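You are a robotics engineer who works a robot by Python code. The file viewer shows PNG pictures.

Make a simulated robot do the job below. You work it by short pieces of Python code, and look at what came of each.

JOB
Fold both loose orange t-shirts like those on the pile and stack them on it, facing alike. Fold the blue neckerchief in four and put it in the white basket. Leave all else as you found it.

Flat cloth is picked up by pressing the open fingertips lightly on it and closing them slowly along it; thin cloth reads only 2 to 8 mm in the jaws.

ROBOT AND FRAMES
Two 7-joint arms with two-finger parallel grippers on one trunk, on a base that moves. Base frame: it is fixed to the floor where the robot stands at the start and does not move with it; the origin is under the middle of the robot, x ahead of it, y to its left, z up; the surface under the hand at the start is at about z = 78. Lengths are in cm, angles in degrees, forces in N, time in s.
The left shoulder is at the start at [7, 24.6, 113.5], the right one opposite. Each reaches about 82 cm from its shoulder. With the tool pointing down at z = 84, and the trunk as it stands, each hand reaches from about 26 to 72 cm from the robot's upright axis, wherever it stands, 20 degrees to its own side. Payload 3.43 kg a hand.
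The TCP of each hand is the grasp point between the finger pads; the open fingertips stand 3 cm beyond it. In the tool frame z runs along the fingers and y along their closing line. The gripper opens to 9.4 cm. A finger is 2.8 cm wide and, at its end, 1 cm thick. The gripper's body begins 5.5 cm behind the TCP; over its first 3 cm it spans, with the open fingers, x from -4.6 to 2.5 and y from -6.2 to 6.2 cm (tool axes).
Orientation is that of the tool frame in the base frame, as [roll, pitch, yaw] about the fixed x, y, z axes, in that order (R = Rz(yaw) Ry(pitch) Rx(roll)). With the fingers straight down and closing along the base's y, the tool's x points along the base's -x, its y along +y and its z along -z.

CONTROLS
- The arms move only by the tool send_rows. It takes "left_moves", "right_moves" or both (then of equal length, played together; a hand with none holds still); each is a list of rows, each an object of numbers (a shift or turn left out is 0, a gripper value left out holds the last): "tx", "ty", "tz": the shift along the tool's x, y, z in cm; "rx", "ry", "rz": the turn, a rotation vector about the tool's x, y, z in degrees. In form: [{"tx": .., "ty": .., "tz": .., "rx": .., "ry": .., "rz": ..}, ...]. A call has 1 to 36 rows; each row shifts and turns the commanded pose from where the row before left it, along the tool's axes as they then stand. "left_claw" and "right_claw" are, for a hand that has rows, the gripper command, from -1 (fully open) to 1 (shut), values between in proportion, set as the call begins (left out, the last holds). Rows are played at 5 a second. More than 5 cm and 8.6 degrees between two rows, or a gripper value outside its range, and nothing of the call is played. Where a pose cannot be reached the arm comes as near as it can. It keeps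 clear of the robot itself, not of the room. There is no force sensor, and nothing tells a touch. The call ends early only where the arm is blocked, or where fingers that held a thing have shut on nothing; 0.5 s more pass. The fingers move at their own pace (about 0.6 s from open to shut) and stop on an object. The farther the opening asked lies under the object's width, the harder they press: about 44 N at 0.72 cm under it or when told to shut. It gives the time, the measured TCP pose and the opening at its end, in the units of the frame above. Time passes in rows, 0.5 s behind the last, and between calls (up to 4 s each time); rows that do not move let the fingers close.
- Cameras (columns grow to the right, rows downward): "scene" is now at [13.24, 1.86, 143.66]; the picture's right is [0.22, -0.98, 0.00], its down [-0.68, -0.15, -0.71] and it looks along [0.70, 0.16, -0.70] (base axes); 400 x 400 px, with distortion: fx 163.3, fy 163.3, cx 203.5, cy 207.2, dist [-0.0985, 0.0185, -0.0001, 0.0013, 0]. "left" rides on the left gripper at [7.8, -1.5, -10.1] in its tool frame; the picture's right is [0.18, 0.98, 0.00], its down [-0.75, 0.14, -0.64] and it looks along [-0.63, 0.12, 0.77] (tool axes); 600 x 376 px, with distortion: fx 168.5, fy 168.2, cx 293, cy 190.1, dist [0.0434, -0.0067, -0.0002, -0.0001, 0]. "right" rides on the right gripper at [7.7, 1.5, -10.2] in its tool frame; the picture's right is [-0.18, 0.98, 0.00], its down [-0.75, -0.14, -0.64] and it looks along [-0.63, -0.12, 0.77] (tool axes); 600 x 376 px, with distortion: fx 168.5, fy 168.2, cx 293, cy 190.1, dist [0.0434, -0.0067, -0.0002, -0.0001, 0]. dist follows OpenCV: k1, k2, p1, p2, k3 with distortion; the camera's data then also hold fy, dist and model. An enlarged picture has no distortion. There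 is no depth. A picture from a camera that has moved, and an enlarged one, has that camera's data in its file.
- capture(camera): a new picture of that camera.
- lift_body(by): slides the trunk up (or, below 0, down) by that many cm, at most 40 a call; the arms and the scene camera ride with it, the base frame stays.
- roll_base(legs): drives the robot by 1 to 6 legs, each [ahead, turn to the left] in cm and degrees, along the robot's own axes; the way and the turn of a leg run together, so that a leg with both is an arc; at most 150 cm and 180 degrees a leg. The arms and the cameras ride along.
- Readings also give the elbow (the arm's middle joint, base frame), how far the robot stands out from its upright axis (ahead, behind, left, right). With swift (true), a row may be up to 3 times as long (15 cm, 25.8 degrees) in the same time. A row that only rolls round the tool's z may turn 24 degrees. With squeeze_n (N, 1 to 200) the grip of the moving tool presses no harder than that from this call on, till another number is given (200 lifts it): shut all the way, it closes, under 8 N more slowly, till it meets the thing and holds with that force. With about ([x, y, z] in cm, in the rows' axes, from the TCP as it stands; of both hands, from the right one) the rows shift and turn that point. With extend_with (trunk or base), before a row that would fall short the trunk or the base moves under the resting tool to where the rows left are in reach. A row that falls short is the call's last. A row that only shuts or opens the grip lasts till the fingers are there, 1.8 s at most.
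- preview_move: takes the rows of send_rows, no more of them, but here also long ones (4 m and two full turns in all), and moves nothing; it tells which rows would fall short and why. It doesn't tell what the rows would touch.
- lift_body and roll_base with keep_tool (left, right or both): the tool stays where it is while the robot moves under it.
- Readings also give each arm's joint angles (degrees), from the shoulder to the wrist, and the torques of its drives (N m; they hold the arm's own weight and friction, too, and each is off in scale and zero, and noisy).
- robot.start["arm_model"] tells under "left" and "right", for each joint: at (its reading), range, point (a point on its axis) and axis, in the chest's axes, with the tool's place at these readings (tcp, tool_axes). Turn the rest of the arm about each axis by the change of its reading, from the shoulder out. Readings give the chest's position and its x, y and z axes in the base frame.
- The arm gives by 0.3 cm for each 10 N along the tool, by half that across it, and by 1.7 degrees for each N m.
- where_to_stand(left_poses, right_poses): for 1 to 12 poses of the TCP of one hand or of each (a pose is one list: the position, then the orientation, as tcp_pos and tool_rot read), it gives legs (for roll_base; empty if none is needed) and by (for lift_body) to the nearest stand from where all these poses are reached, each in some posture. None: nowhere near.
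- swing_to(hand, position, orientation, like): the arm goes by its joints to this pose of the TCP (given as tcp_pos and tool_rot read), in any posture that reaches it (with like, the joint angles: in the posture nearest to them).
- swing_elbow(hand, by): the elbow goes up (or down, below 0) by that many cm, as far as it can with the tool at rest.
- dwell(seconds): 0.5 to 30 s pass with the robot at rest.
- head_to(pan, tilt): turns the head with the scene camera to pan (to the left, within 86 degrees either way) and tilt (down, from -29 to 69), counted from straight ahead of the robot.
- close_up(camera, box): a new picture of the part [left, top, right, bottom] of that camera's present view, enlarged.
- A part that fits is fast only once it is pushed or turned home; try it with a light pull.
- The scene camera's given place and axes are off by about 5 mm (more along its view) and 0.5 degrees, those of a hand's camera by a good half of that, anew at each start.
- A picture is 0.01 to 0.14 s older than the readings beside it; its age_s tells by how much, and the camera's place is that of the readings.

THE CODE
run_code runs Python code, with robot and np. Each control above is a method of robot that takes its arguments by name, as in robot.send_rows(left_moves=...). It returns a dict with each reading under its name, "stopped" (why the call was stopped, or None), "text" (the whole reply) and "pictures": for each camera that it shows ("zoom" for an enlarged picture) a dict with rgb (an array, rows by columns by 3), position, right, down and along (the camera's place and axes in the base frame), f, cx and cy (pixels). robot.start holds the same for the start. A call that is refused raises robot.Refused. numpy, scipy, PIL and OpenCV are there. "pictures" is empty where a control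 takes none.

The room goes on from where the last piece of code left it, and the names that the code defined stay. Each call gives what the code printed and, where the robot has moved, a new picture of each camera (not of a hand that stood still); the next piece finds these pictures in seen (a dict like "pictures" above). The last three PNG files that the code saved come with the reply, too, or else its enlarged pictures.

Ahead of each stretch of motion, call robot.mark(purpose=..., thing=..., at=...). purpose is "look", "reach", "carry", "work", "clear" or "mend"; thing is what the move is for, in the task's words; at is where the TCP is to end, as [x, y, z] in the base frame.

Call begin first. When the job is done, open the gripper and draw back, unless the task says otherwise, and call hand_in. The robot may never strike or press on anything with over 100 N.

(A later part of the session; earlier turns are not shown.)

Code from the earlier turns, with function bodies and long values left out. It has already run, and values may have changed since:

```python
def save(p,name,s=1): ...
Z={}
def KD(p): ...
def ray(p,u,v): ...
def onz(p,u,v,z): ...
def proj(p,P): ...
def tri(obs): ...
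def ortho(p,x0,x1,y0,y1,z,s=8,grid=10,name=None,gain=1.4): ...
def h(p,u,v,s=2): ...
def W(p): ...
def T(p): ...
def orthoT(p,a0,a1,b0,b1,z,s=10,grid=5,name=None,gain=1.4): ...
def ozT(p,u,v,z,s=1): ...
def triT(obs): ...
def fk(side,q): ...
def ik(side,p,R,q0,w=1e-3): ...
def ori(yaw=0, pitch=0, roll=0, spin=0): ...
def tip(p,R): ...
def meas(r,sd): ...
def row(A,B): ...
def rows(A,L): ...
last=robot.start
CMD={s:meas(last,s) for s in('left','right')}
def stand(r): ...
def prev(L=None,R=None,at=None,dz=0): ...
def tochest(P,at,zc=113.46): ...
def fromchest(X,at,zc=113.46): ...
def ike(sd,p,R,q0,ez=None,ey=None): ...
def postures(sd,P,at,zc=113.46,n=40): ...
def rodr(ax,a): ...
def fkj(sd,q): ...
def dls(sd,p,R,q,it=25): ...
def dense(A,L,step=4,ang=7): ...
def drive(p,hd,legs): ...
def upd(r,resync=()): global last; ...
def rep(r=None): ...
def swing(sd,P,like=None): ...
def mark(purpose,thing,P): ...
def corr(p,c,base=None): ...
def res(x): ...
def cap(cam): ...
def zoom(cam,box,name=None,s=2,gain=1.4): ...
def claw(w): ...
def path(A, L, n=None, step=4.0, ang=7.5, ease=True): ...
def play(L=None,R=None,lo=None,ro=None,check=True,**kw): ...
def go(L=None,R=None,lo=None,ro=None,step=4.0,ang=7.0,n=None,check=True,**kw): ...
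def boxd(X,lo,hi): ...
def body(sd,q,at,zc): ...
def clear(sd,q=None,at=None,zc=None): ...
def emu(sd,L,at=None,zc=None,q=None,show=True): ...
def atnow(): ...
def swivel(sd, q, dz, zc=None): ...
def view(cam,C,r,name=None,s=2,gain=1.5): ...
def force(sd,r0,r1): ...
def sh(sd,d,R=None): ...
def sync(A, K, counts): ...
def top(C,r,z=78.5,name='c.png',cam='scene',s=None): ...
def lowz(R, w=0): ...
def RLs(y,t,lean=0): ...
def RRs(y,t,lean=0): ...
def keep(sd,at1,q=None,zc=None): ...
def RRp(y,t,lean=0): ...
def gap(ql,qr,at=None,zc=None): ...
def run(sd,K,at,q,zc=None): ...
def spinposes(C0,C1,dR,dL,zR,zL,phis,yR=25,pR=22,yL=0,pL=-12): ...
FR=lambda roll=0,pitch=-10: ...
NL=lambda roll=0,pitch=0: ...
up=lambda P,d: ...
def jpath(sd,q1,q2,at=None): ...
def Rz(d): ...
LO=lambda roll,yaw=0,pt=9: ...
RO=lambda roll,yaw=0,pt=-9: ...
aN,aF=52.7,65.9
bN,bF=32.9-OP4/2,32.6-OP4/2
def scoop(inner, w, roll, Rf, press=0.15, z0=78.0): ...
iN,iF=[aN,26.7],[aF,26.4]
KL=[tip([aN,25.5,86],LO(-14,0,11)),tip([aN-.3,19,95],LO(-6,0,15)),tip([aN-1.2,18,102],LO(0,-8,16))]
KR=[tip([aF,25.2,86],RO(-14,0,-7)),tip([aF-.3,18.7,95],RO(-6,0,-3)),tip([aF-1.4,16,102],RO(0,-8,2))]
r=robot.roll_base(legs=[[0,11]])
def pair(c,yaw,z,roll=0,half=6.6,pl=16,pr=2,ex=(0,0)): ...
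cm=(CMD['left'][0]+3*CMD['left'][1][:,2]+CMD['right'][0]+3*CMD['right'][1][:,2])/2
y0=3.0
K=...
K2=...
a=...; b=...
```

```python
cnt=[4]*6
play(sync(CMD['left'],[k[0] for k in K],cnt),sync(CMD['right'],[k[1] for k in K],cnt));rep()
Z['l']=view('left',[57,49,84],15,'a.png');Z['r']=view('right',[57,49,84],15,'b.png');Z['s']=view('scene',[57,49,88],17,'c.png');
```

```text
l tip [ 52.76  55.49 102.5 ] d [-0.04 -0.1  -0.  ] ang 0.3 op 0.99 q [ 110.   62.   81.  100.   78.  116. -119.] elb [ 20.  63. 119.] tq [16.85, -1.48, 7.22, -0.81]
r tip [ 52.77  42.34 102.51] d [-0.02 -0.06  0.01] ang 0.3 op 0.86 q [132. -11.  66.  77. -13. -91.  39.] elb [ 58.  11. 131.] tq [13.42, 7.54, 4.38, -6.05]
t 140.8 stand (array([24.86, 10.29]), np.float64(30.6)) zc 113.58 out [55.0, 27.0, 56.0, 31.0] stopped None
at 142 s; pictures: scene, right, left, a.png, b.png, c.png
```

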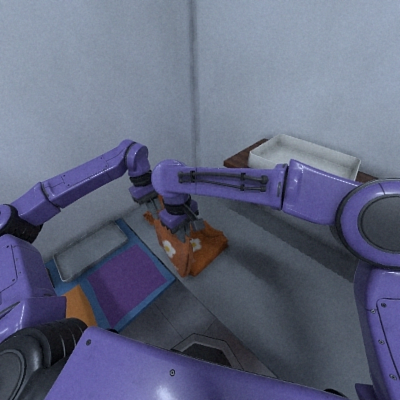

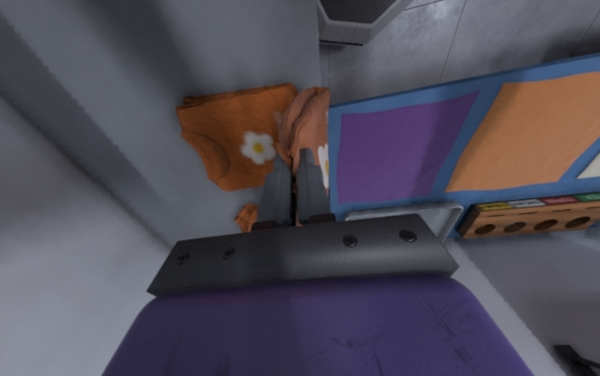

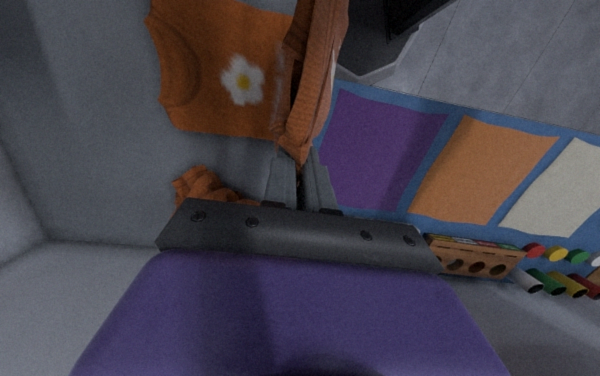

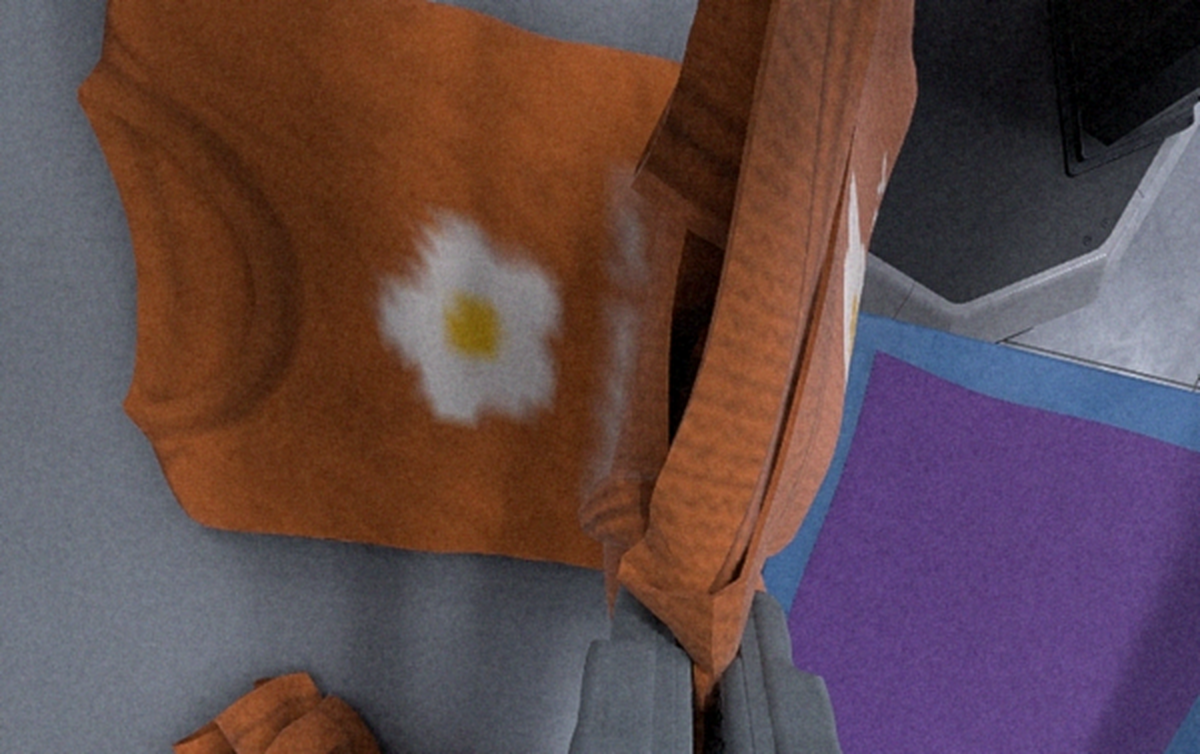

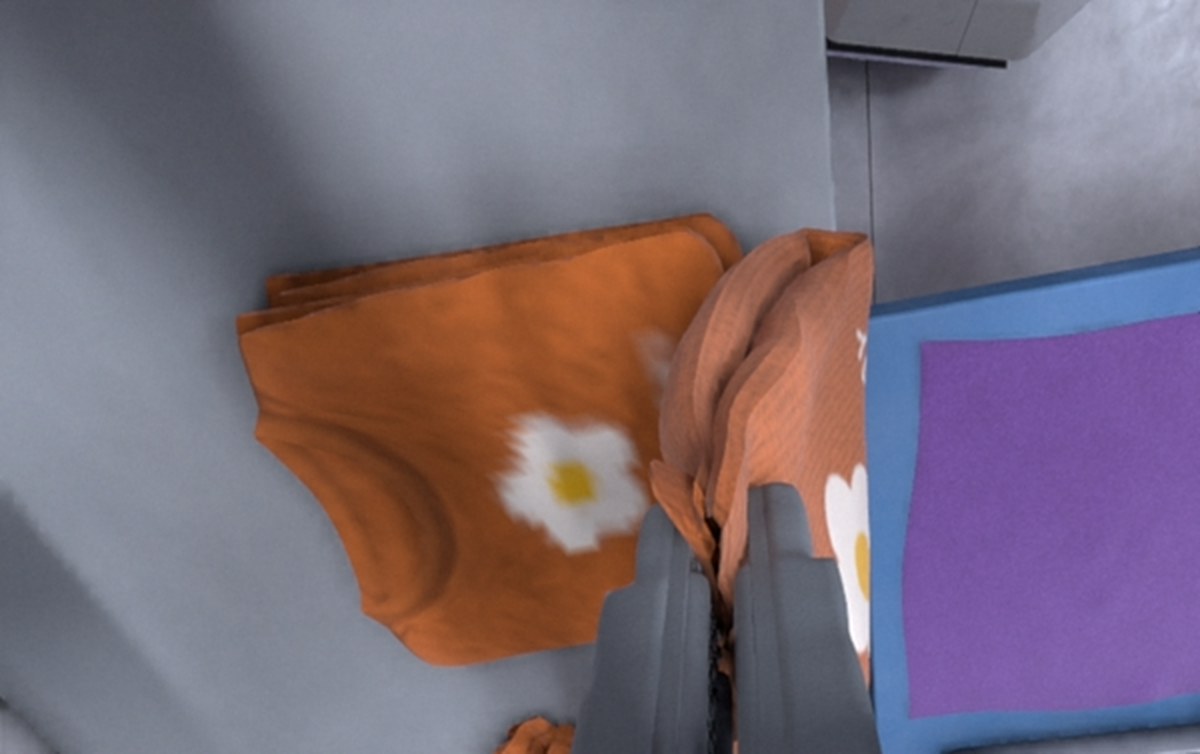

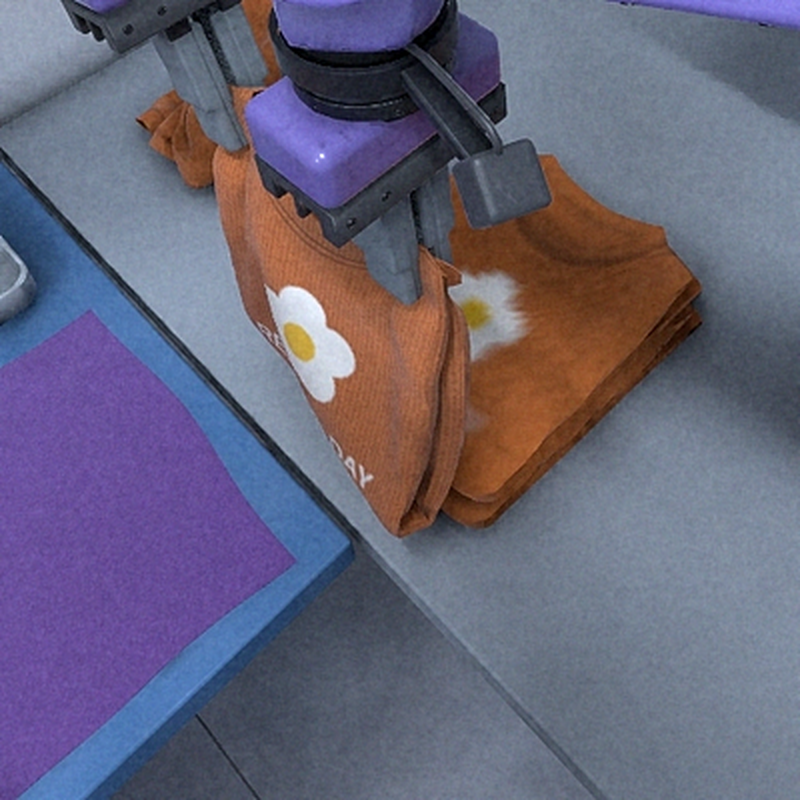

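```python
print(triT([h(Z['s'],400,535),h(Z['r'],868,236)]),triT([h(Z['s'],435,520),h(Z['r'],806,230)]))
print('flower',triT([h(Z['s'],473,313),h(Z['r'],572,482),h(Z['l'],472,325)]),'collar',triT([h(Z['s'],661,227),h(Z['r'],256,437),h(Z['l'],79,93)]),triT([h(Z['s'],554,156),h(Z['r'],362,612),h(Z['l'],124,407)]))
print('near R corner',triT([h(Z['s'],497,497),h(Z['r'],690,228)]))
```

```text
(array([47.31, 39.46, 85.99]), [0.02, 0.02]) (array([49.41, 39.02, 84.97]), [0.03, 0.03])
flower (array([61.87, 48.6 , 81.41]), [0.15, 0.14, 0.01]) collar (array([76.65, 43.82, 81.16]), [0.14, 0.19, 0.06]) (array([76.45, 54.38, 81.06]), [0.13, 0.2, 0.07])
near R corner (array([53.87, 38.67, 81.  ]), [0.02, 0.02])
at 142 s; pictures: none, as the robot has not moved
```

```python
K2=[pair([56.6,48.9],-90,100.3),pair([58.8,48.9],-90,97.3,-1),pair([63,48.9],-90,92.6,-3),pair([67.5,48.9],-90,87,-5,pl=14,pr=0),pair([70.4,48.9],-90,82.5,-6,pl=12,pr=-4)]
a,b=last['left_joint angles'],last['right_joint angles']
for A,B in K2: a=emu('left',[A],q=a,show=False);b=emu('right',[B],q=b);print(gap(a,b))
cnt=[4,3,4,4,4]
play(sync(CMD['left'],[k[0] for k in K2],cnt),sync(CMD['right'],[k[1] for k in K2],cnt));rep();print(clear('right'))
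Z['l']=view('left',[66,50,82],13,'a.png');Z['r']=view('right',[66,47,82],13,'b.png');top([64,49],18,82.5);
```

```text
r [ 57.  42. 100.] [128.  -9.  62.  76. -16. -89.  35.] elb [ 60.  11. 130.] err 0.0 {'shelf': 13.9, 'wall': 22.6, 'table': 29.6}
1.5
   r [59. 42. 97.] [124.  -8.  60.  75. -19. -87.  32.] elb [ 61.  11. 128.] err 0.0 {'shelf': 12.4, 'wall': 22.6, 'table': 26.9}
1.5
   r [63. 42. 93.] [116.  -7.  57.  70. -23. -84.  25.] elb [ 63.  11. 125.] err 0.0 {'shelf': 8.3, 'wall': 22.6, 'table': 22.1}
1.5
   r [68. 42. 87.] [107.  -5.  54.  63. -27. -80.  17.] elb [ 65.  11. 120.] err 0.0 {'shelf': 5.0, 'wall': 22.6, 'table': 16.4}
1.5
   r [70. 42. 82.] [101.  -3.  53.  60. -32. -73.   9.] elb [ 66.  10. 117.] err 0.0 {'shelf': 3.9, 'wall': 22.6, 'table': 11.8}
2.2
l tip [70.02 55.4  83.3 ] d [-0.37 -0.1   0.8 ] ang 0.3 op 0.99 q [  86.   16.   76.   40.   78.  104. -131.] elb [ 40.  54. 111.] tq [15.24, 0.03, 1.89, 0.73]
r tip [70.11 42.27 83.15] d [-0.29 -0.06  0.64] ang 0.6 op 0.87 q [101.  -3.  53.  60. -31. -73.   9.] elb [ 66.  10. 117.] tq [13.56, 2.17, 1.2, -3.1]
t 145.9 stand (array([24.85, 10.29]), np.float64(30.700000000000003)) zc 113.6 out [71.0, 27.0, 37.0, 31.0] stopped None
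{'shelf': 3.9, 'wall': 22.7, 'table': 12.3}
at 149 s; pictures: scene, right, left, a.png, b.png, c.png
```

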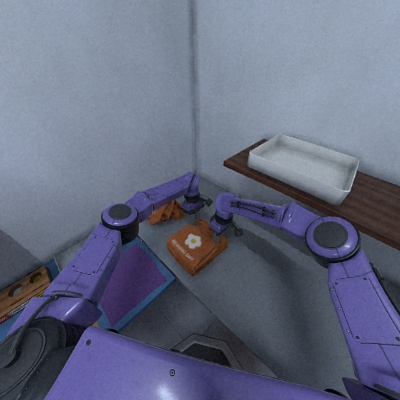

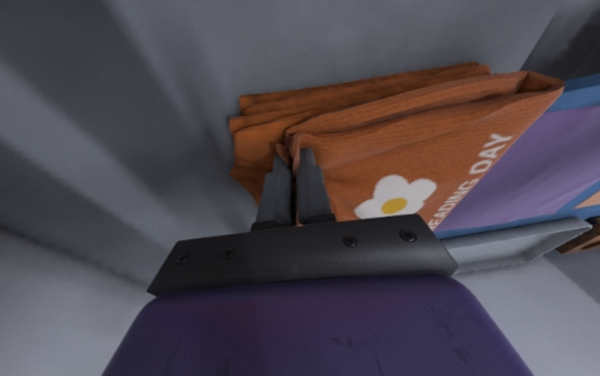

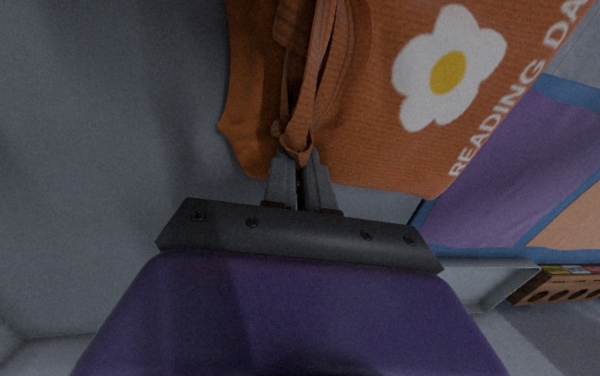

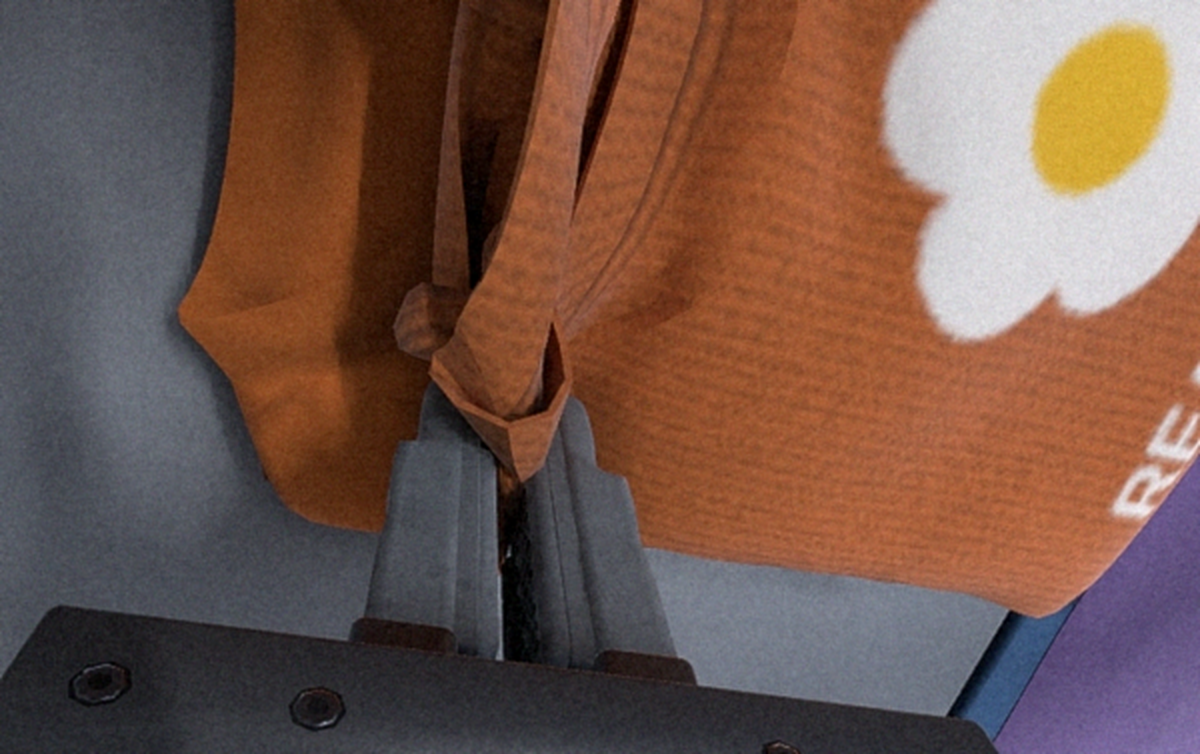

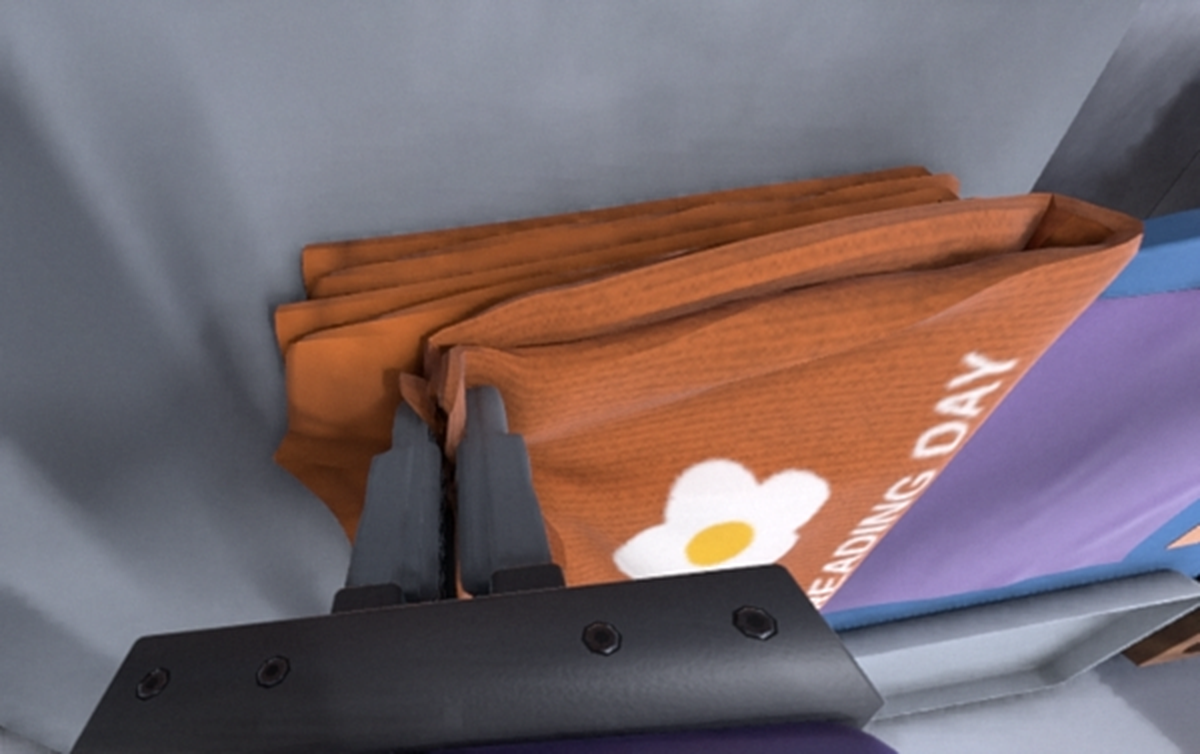

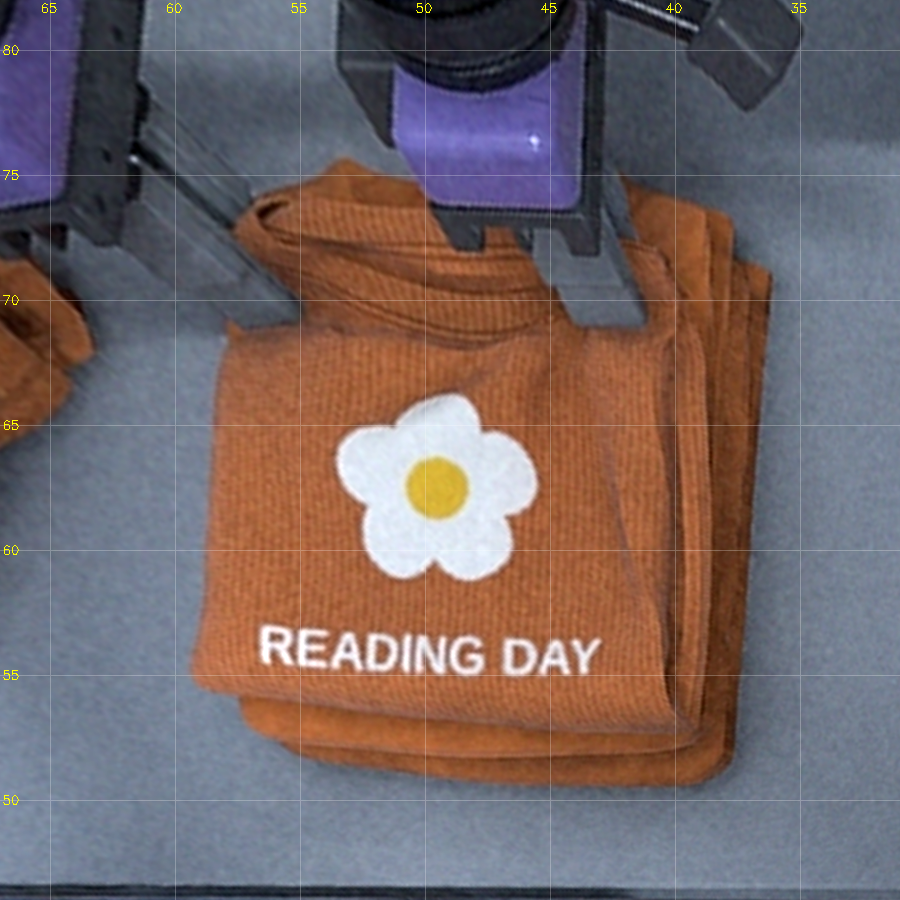

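```python
mark('clear','folded orange t-shirt',tip([77,42.3,87],RO(15,-90)))
A,B=pair([71.2,48.9],-90,84.0,0,pl=12,pr=-4)
go([A],[B],lo=3.8,ro=3.8,n=3);rep()
Z['l']=view('left',[71,52,83],9,'a.png');Z['r']=view('right',[71,45,83],9,'b.png');
K3=[pair([78.6,48.9],-90,84.3,16,pl=12,pr=-4),pair([79.5,48.9],-90,87.5,24,pl=14,pr=0)]
a,b=last['left_joint angles'],last['right_joint angles']
for A,B in K3: a=emu('left',[A],q=a);b=emu('right',[B],q=b);print(gap(a,b))
```

```text
l tip [71.16 55.47 83.96] d [-0.03 -0.03 -0.04] ang 0.3 op 3.8 q [  87.   22.   80.   50.   78.   96. -123.] elb [ 38.  56. 111.] tq [24.04, 1.18, 5.37, 0.61]
r tip [71.2  42.26 84.04] d [ 0.01 -0.04  0.04] ang 0.2 op 3.76 q [106.  -4.  50.  64. -35. -70.  13.] elb [ 66.  10. 119.] tq [19.01, 1.17, 4.62, -4.71]
t 150.6 stand (array([24.86, 10.29]), np.float64(30.6)) zc 113.56 out [70.0, 27.0, 40.0, 31.0] stopped None
   l [79. 56. 84.] [  83.   17.   88.   43.   80.   79. -119.] elb [ 40.  54. 110.] err 0.0 {'shelf': 10.9, 'wall': 65.0, 'table': 12.2}
   r [79. 42. 84.] [107.  -7.  42.  61. -46. -64.  16.] elb [ 64.  12. 120.] err 0.0 {'shelf': 4.0, 'wall': 22.6, 'table': 12.6}
2.0
   l [80. 56. 88.] [  83.   24.   92.   54.   80.   72. -112.] elb [ 37.  57. 110.] err 0.0 {'shelf': 10.8, 'wall': 65.0, 'table': 13.2}
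   r [80. 42. 88.] [112. -12.  40.  61. -46. -69.  21.] elb [ 63.  13. 122.] err 0.0 {'shelf': 4.5, 'wall': 22.6, 'table': 13.7}
1.3
at 151 s; pictures: scene, right, left, a.png, b.png
```

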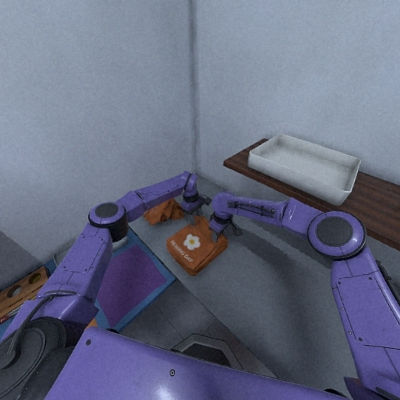

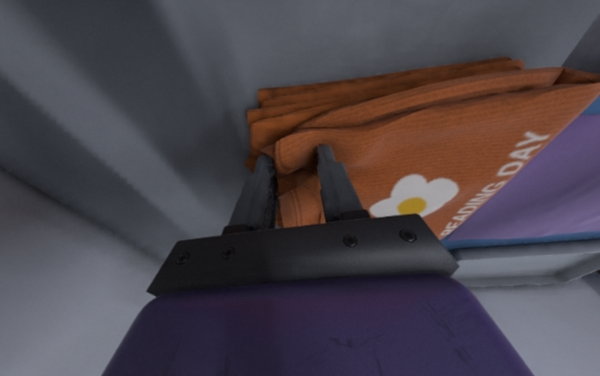

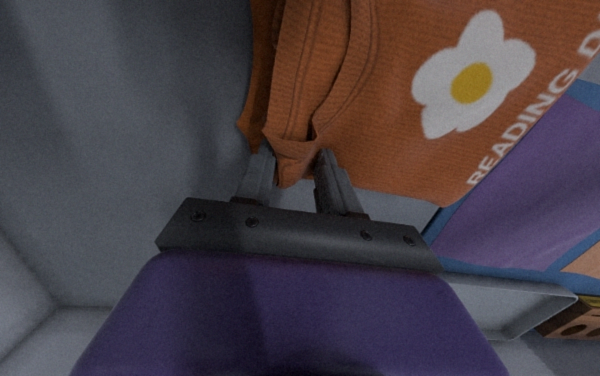

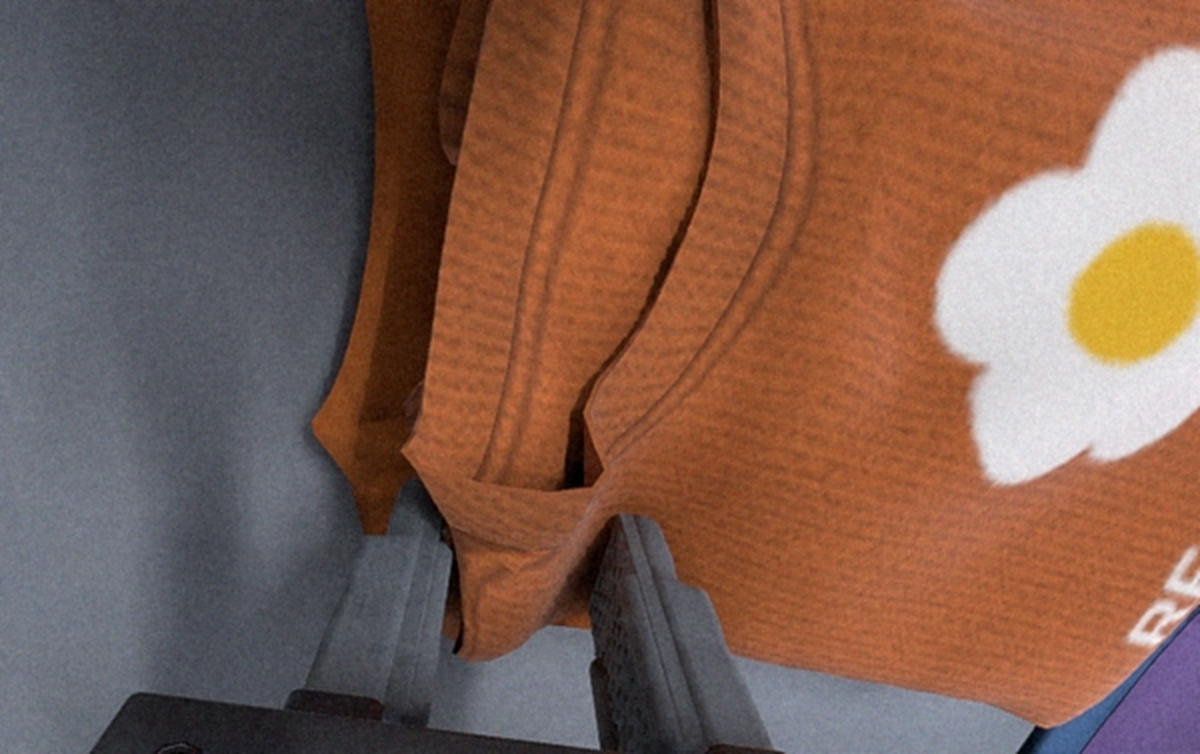

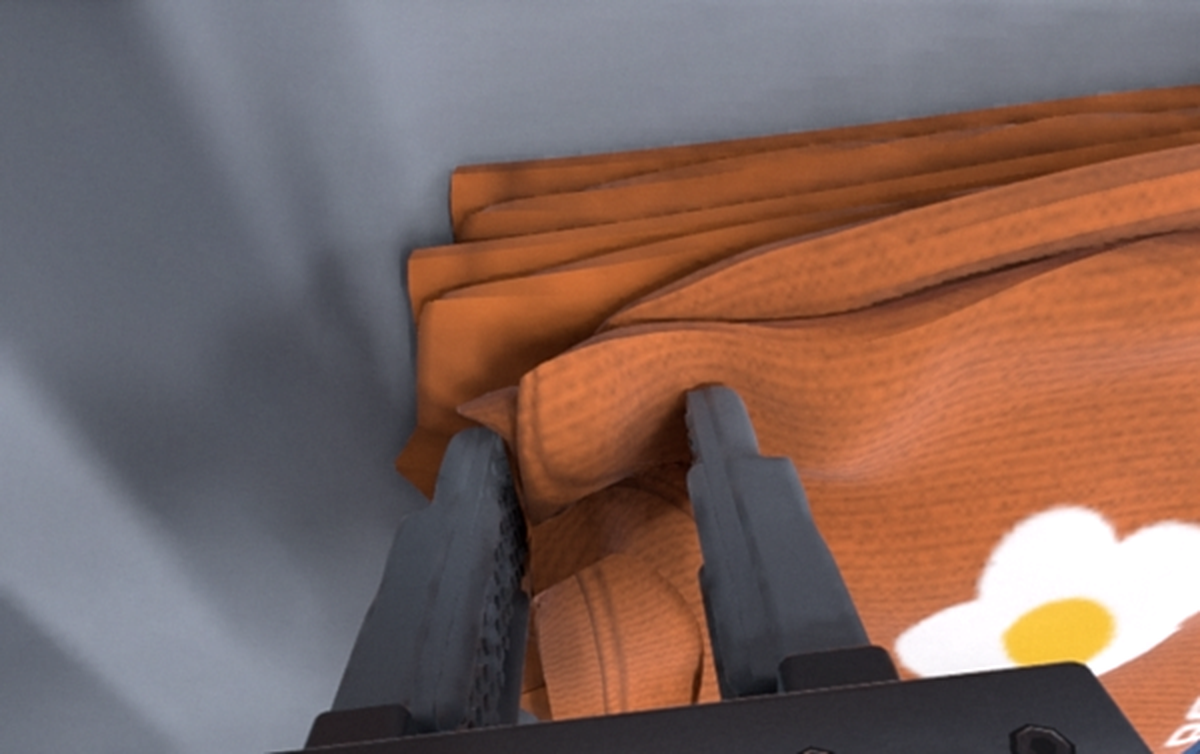

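```python
K3=[pair([73.8,48.9],-90,84.9,5,pl=12,pr=-4),pair([77.5,48.9],-90,85.6,14,pl=12,pr=-4),pair([78,48.9],-90,89,22,pl=14,pr=0)]
cnt=[3,4,3]
play(sync(CMD['left'],[k[0] for k in K3],cnt),sync(CMD['right'],[k[1] for k in K3],cnt),lo=6,ro=6);rep();print(clear('right'))
Z['l']=view('left',[69,52,83],11,'a.png');Z['r']=view('right',[69,45,83],11,'b.png');top([64,49],18,83.5);
```

```text
l tip [77.92 55.54 88.97] d [-0.08  0.04 -0.03] ang 0.3 op 6.0 q [  85.   27.   90.   58.   80.   76. -112.] elb [ 36.  58. 111.] tq [23.28, 0.42, 6.79, 0.86]
r tip [78.02 42.27 89.02] d [ 0.03 -0.05  0.03] ang 0.4 op 5.97 q [114. -11.  42.  63. -44. -71.  21.] elb [ 63.  12. 123.] tq [17.77, 2.69, 3.23, -6.64]
t 153.5 stand (array([24.86, 10.29]), np.float64(30.6)) zc 113.53 out [73.0, 27.0, 42.0, 31.0] stopped None
{'shelf': 4.5, 'wall': 22.6, 'table': 16.6}
at 153 s; pictures: scene, right, left, a.png, b.png, c.png
```

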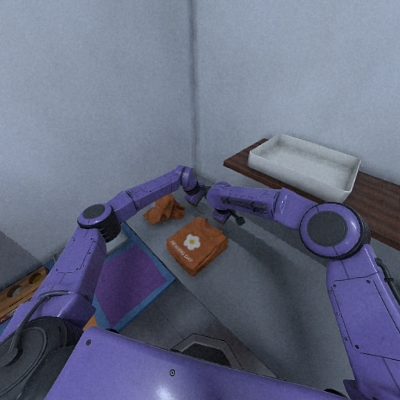

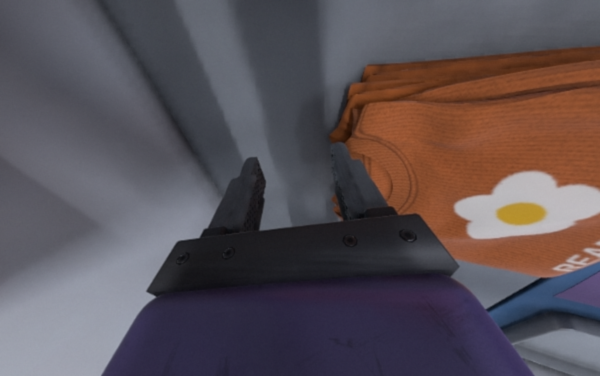

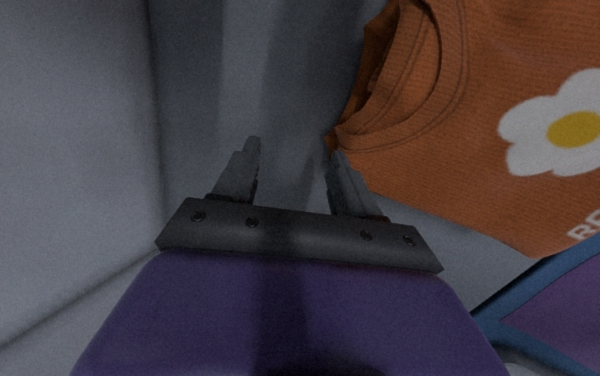

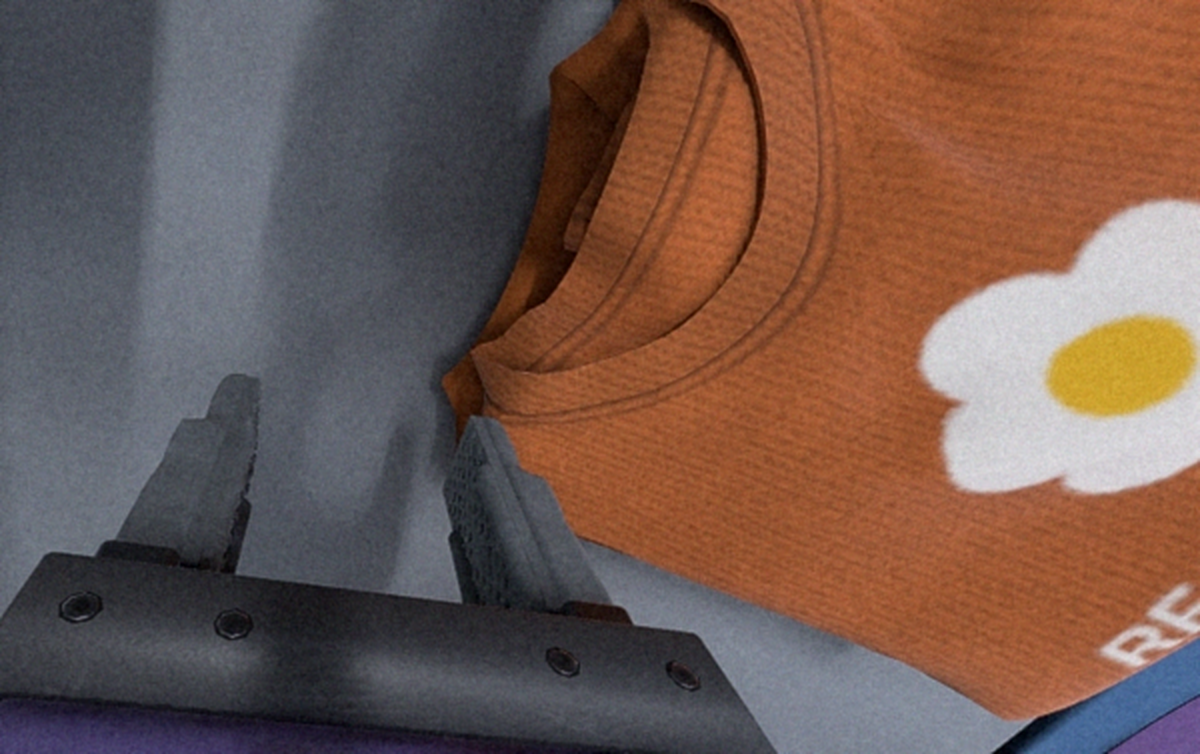

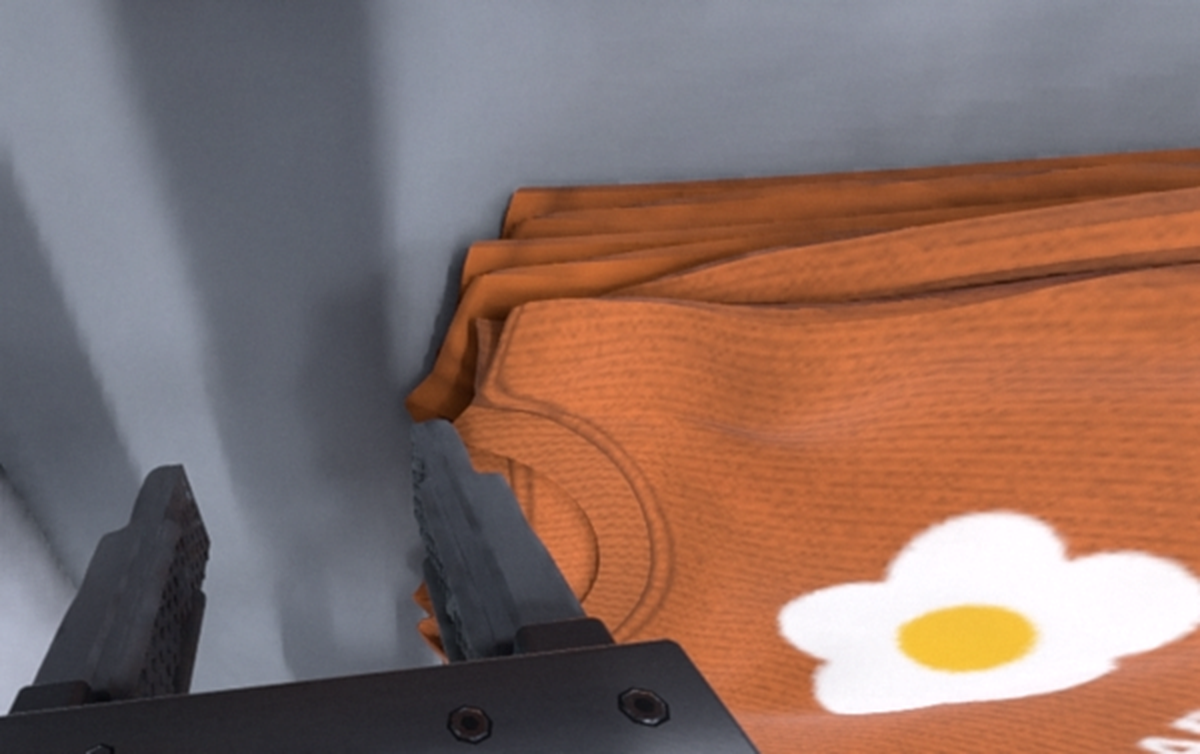

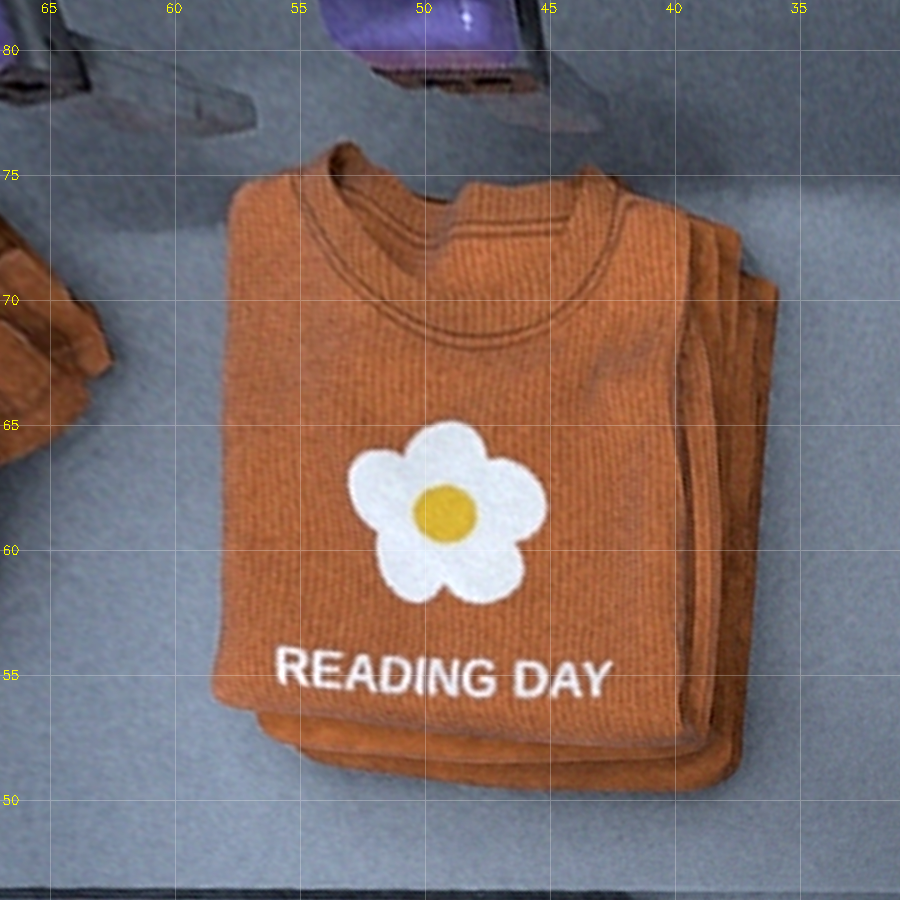

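```python
Z['c1']=view('scene',[67,76,82],14,'a.png',s=2.5,gain=1.7)
save(np.clip(Z['rp']['rgb']*1.3,0,255).astype(np.uint8),'b.png',2)
top([67,76],18,81)
```

```text
at 153 s; pictures: a.png, b.png, c.png
```

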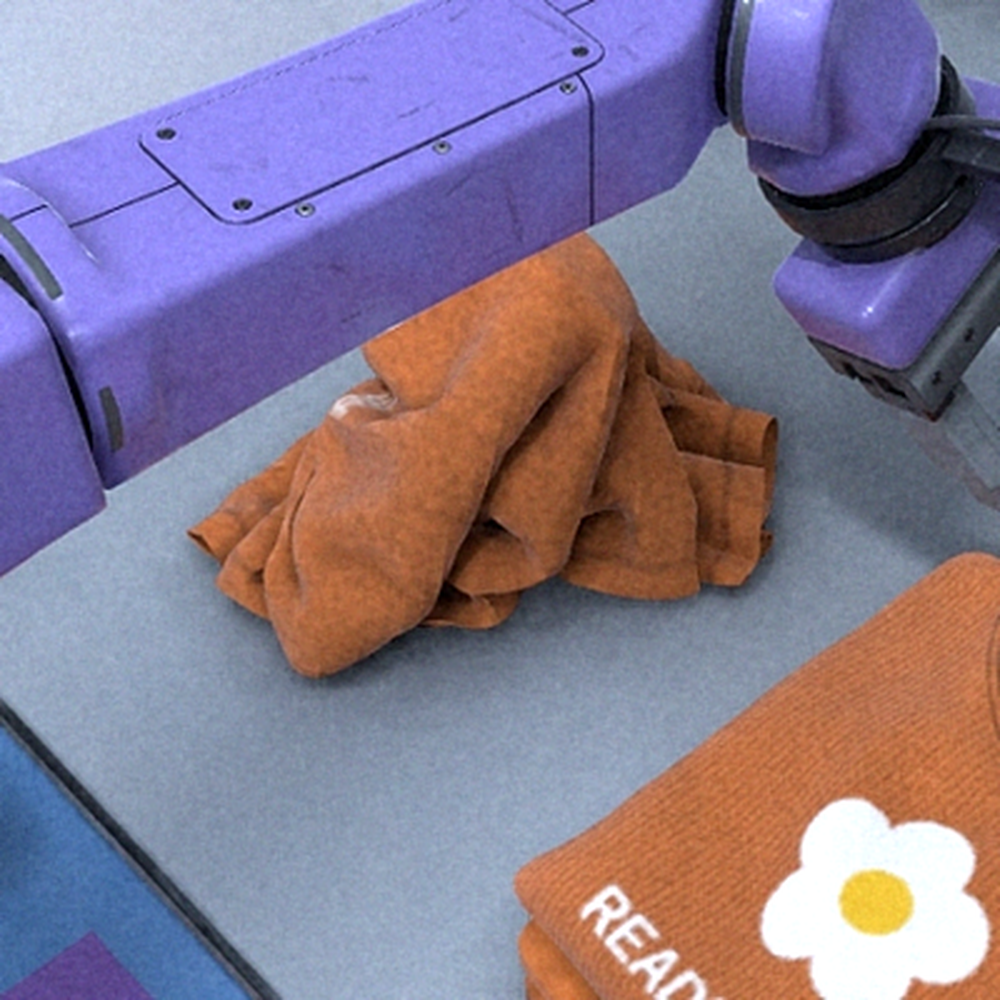

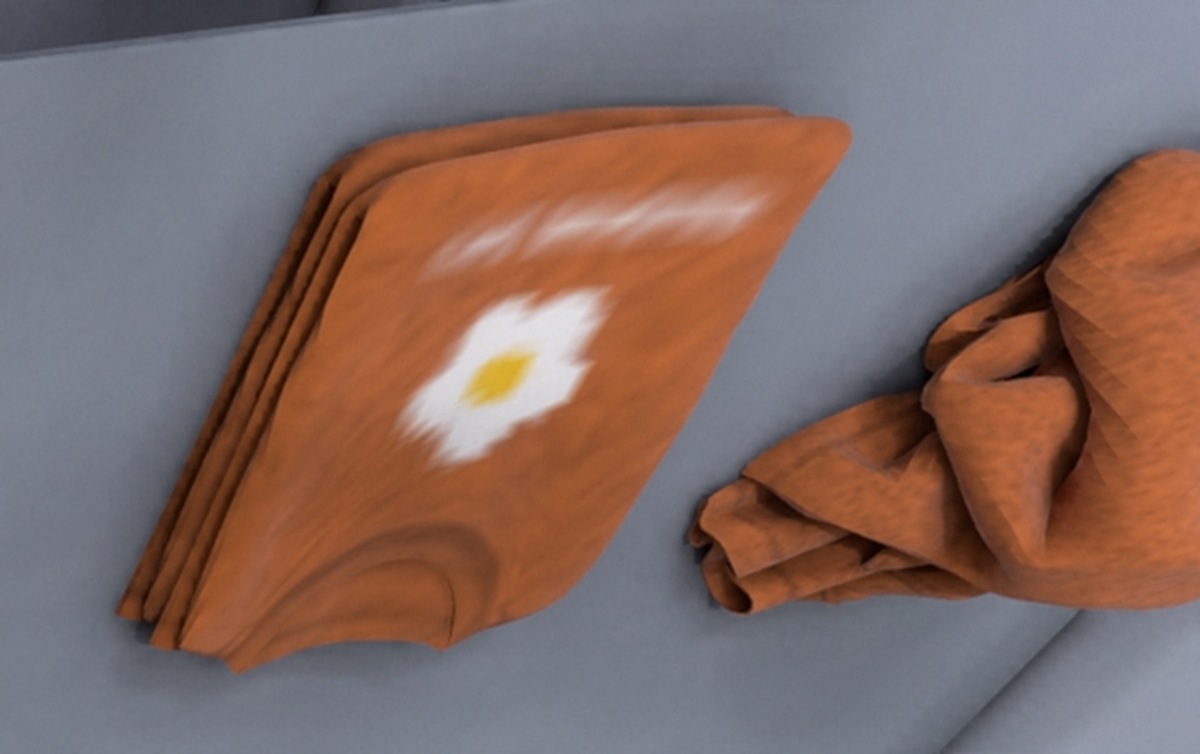

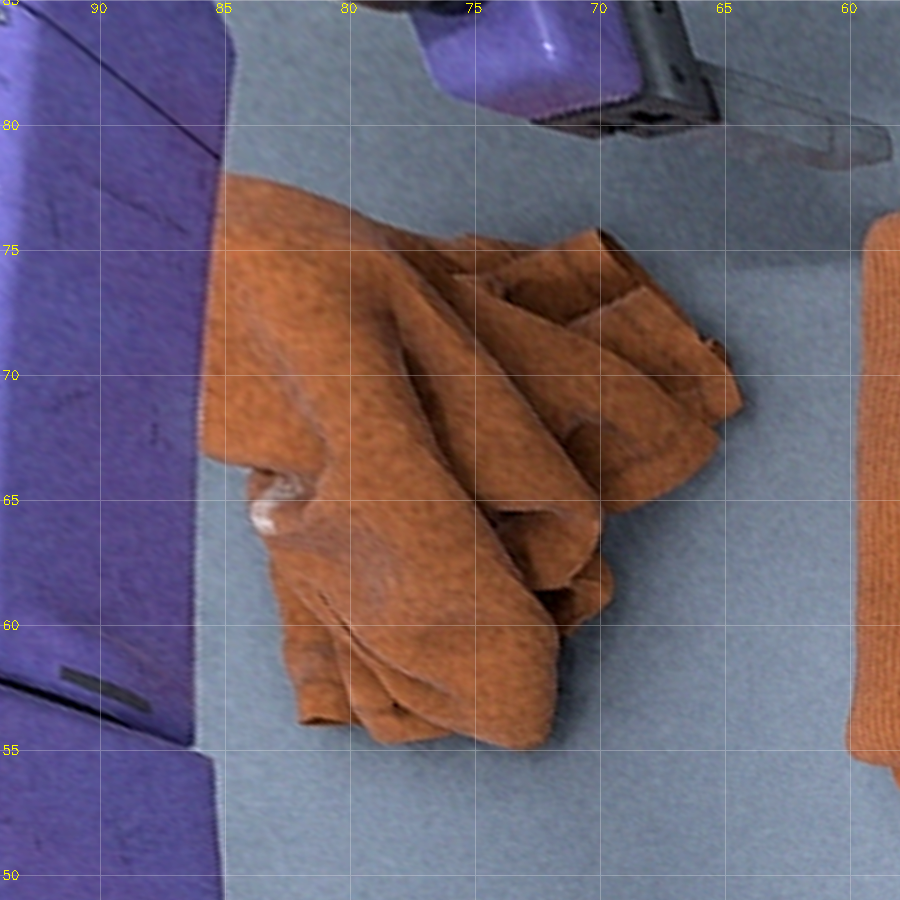

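```python
KL=[tip([68,62,97],ori(yaw=-25,pitch=15,roll=12,spin=180)),tip([58,72,99],ori(yaw=48,pitch=22,spin=180))]
KR=[tip([66,34,93],RO(12,-90,0)),tip([58,14,97],RO(8,-100,0))]
a,b=last['left_joint angles'],last['right_joint angles']
for A,B in zip(KL,KR): a=emu('left',[A],q=a);b=emu('right',[B],q=b);print(gap(a,b))
mark('reach','crumpled orange t-shirt',tip([57,80,80],KL[-1][1]))
go(KL,KR,ang=8);rep()
Z['l']=view('left',[65,76,81],15,'a.png',gain=1.7);Z['s']=view('scene',[65,76,81],14,'b.png',gain=1.7);orthoT(Z['l'],48,82,58,92,80,s=26,name='c.png',gain=1.7);
```

```text
l [68. 62. 97.] [ 98.  46.  86.  86.  61.  89. -40.] elb [ 28.  63. 116.] err 0.0 {'shelf': 7.4, 'wall': 65.0, 'table': 16.7}
   r [66. 34. 93.] [133.   2.  48.  99. -39. -67.  32.] elb [ 62.   5. 132.] err 0.0 {'shelf': 5.0, 'wall': 22.6, 'table': 17.3}
16.0
   l [58. 72. 99.] [98. 63. 89. 96. 48. 98. 20.] elb [ 19.  64. 116.] err 0.0 {'shelf': 10.0, 'wall': 65.0, 'table': 25.2}
   r [58. 14. 97.] [155.  32.  47. 140. -36. -72.  49.] elb [ 61. -12. 136.] err 1.3 {'shelf': 10.9, 'wall': 17.6, 'table': 22.1}
30.4
l tip [57.85 71.99 99.01] d [-0.15 -0.02  0.01] ang 0.2 op 6.0 q [97. 64. 91. 96. 46. 99. 20.] elb [ 19.  64. 115.] tq [16.53, 0.55, 7.42, 1.07]
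r tip [57.97 13.95 97.  ] d [-0.03 -0.05 -0.  ] ang 0.1 op 5.97 q [157.  33.  46. 144. -39. -69.  49.] elb [ 61. -14. 136.] tq [7.56, -1.05, 2.93, -5.11]
t 158.0 stand (array([24.86, 10.29]), np.float64(30.6)) zc 113.57 out [64.0, 27.0, 56.0, 46.0] stopped None
at 158 s; pictures: scene, right, left, a.png, b.png, c.png
```

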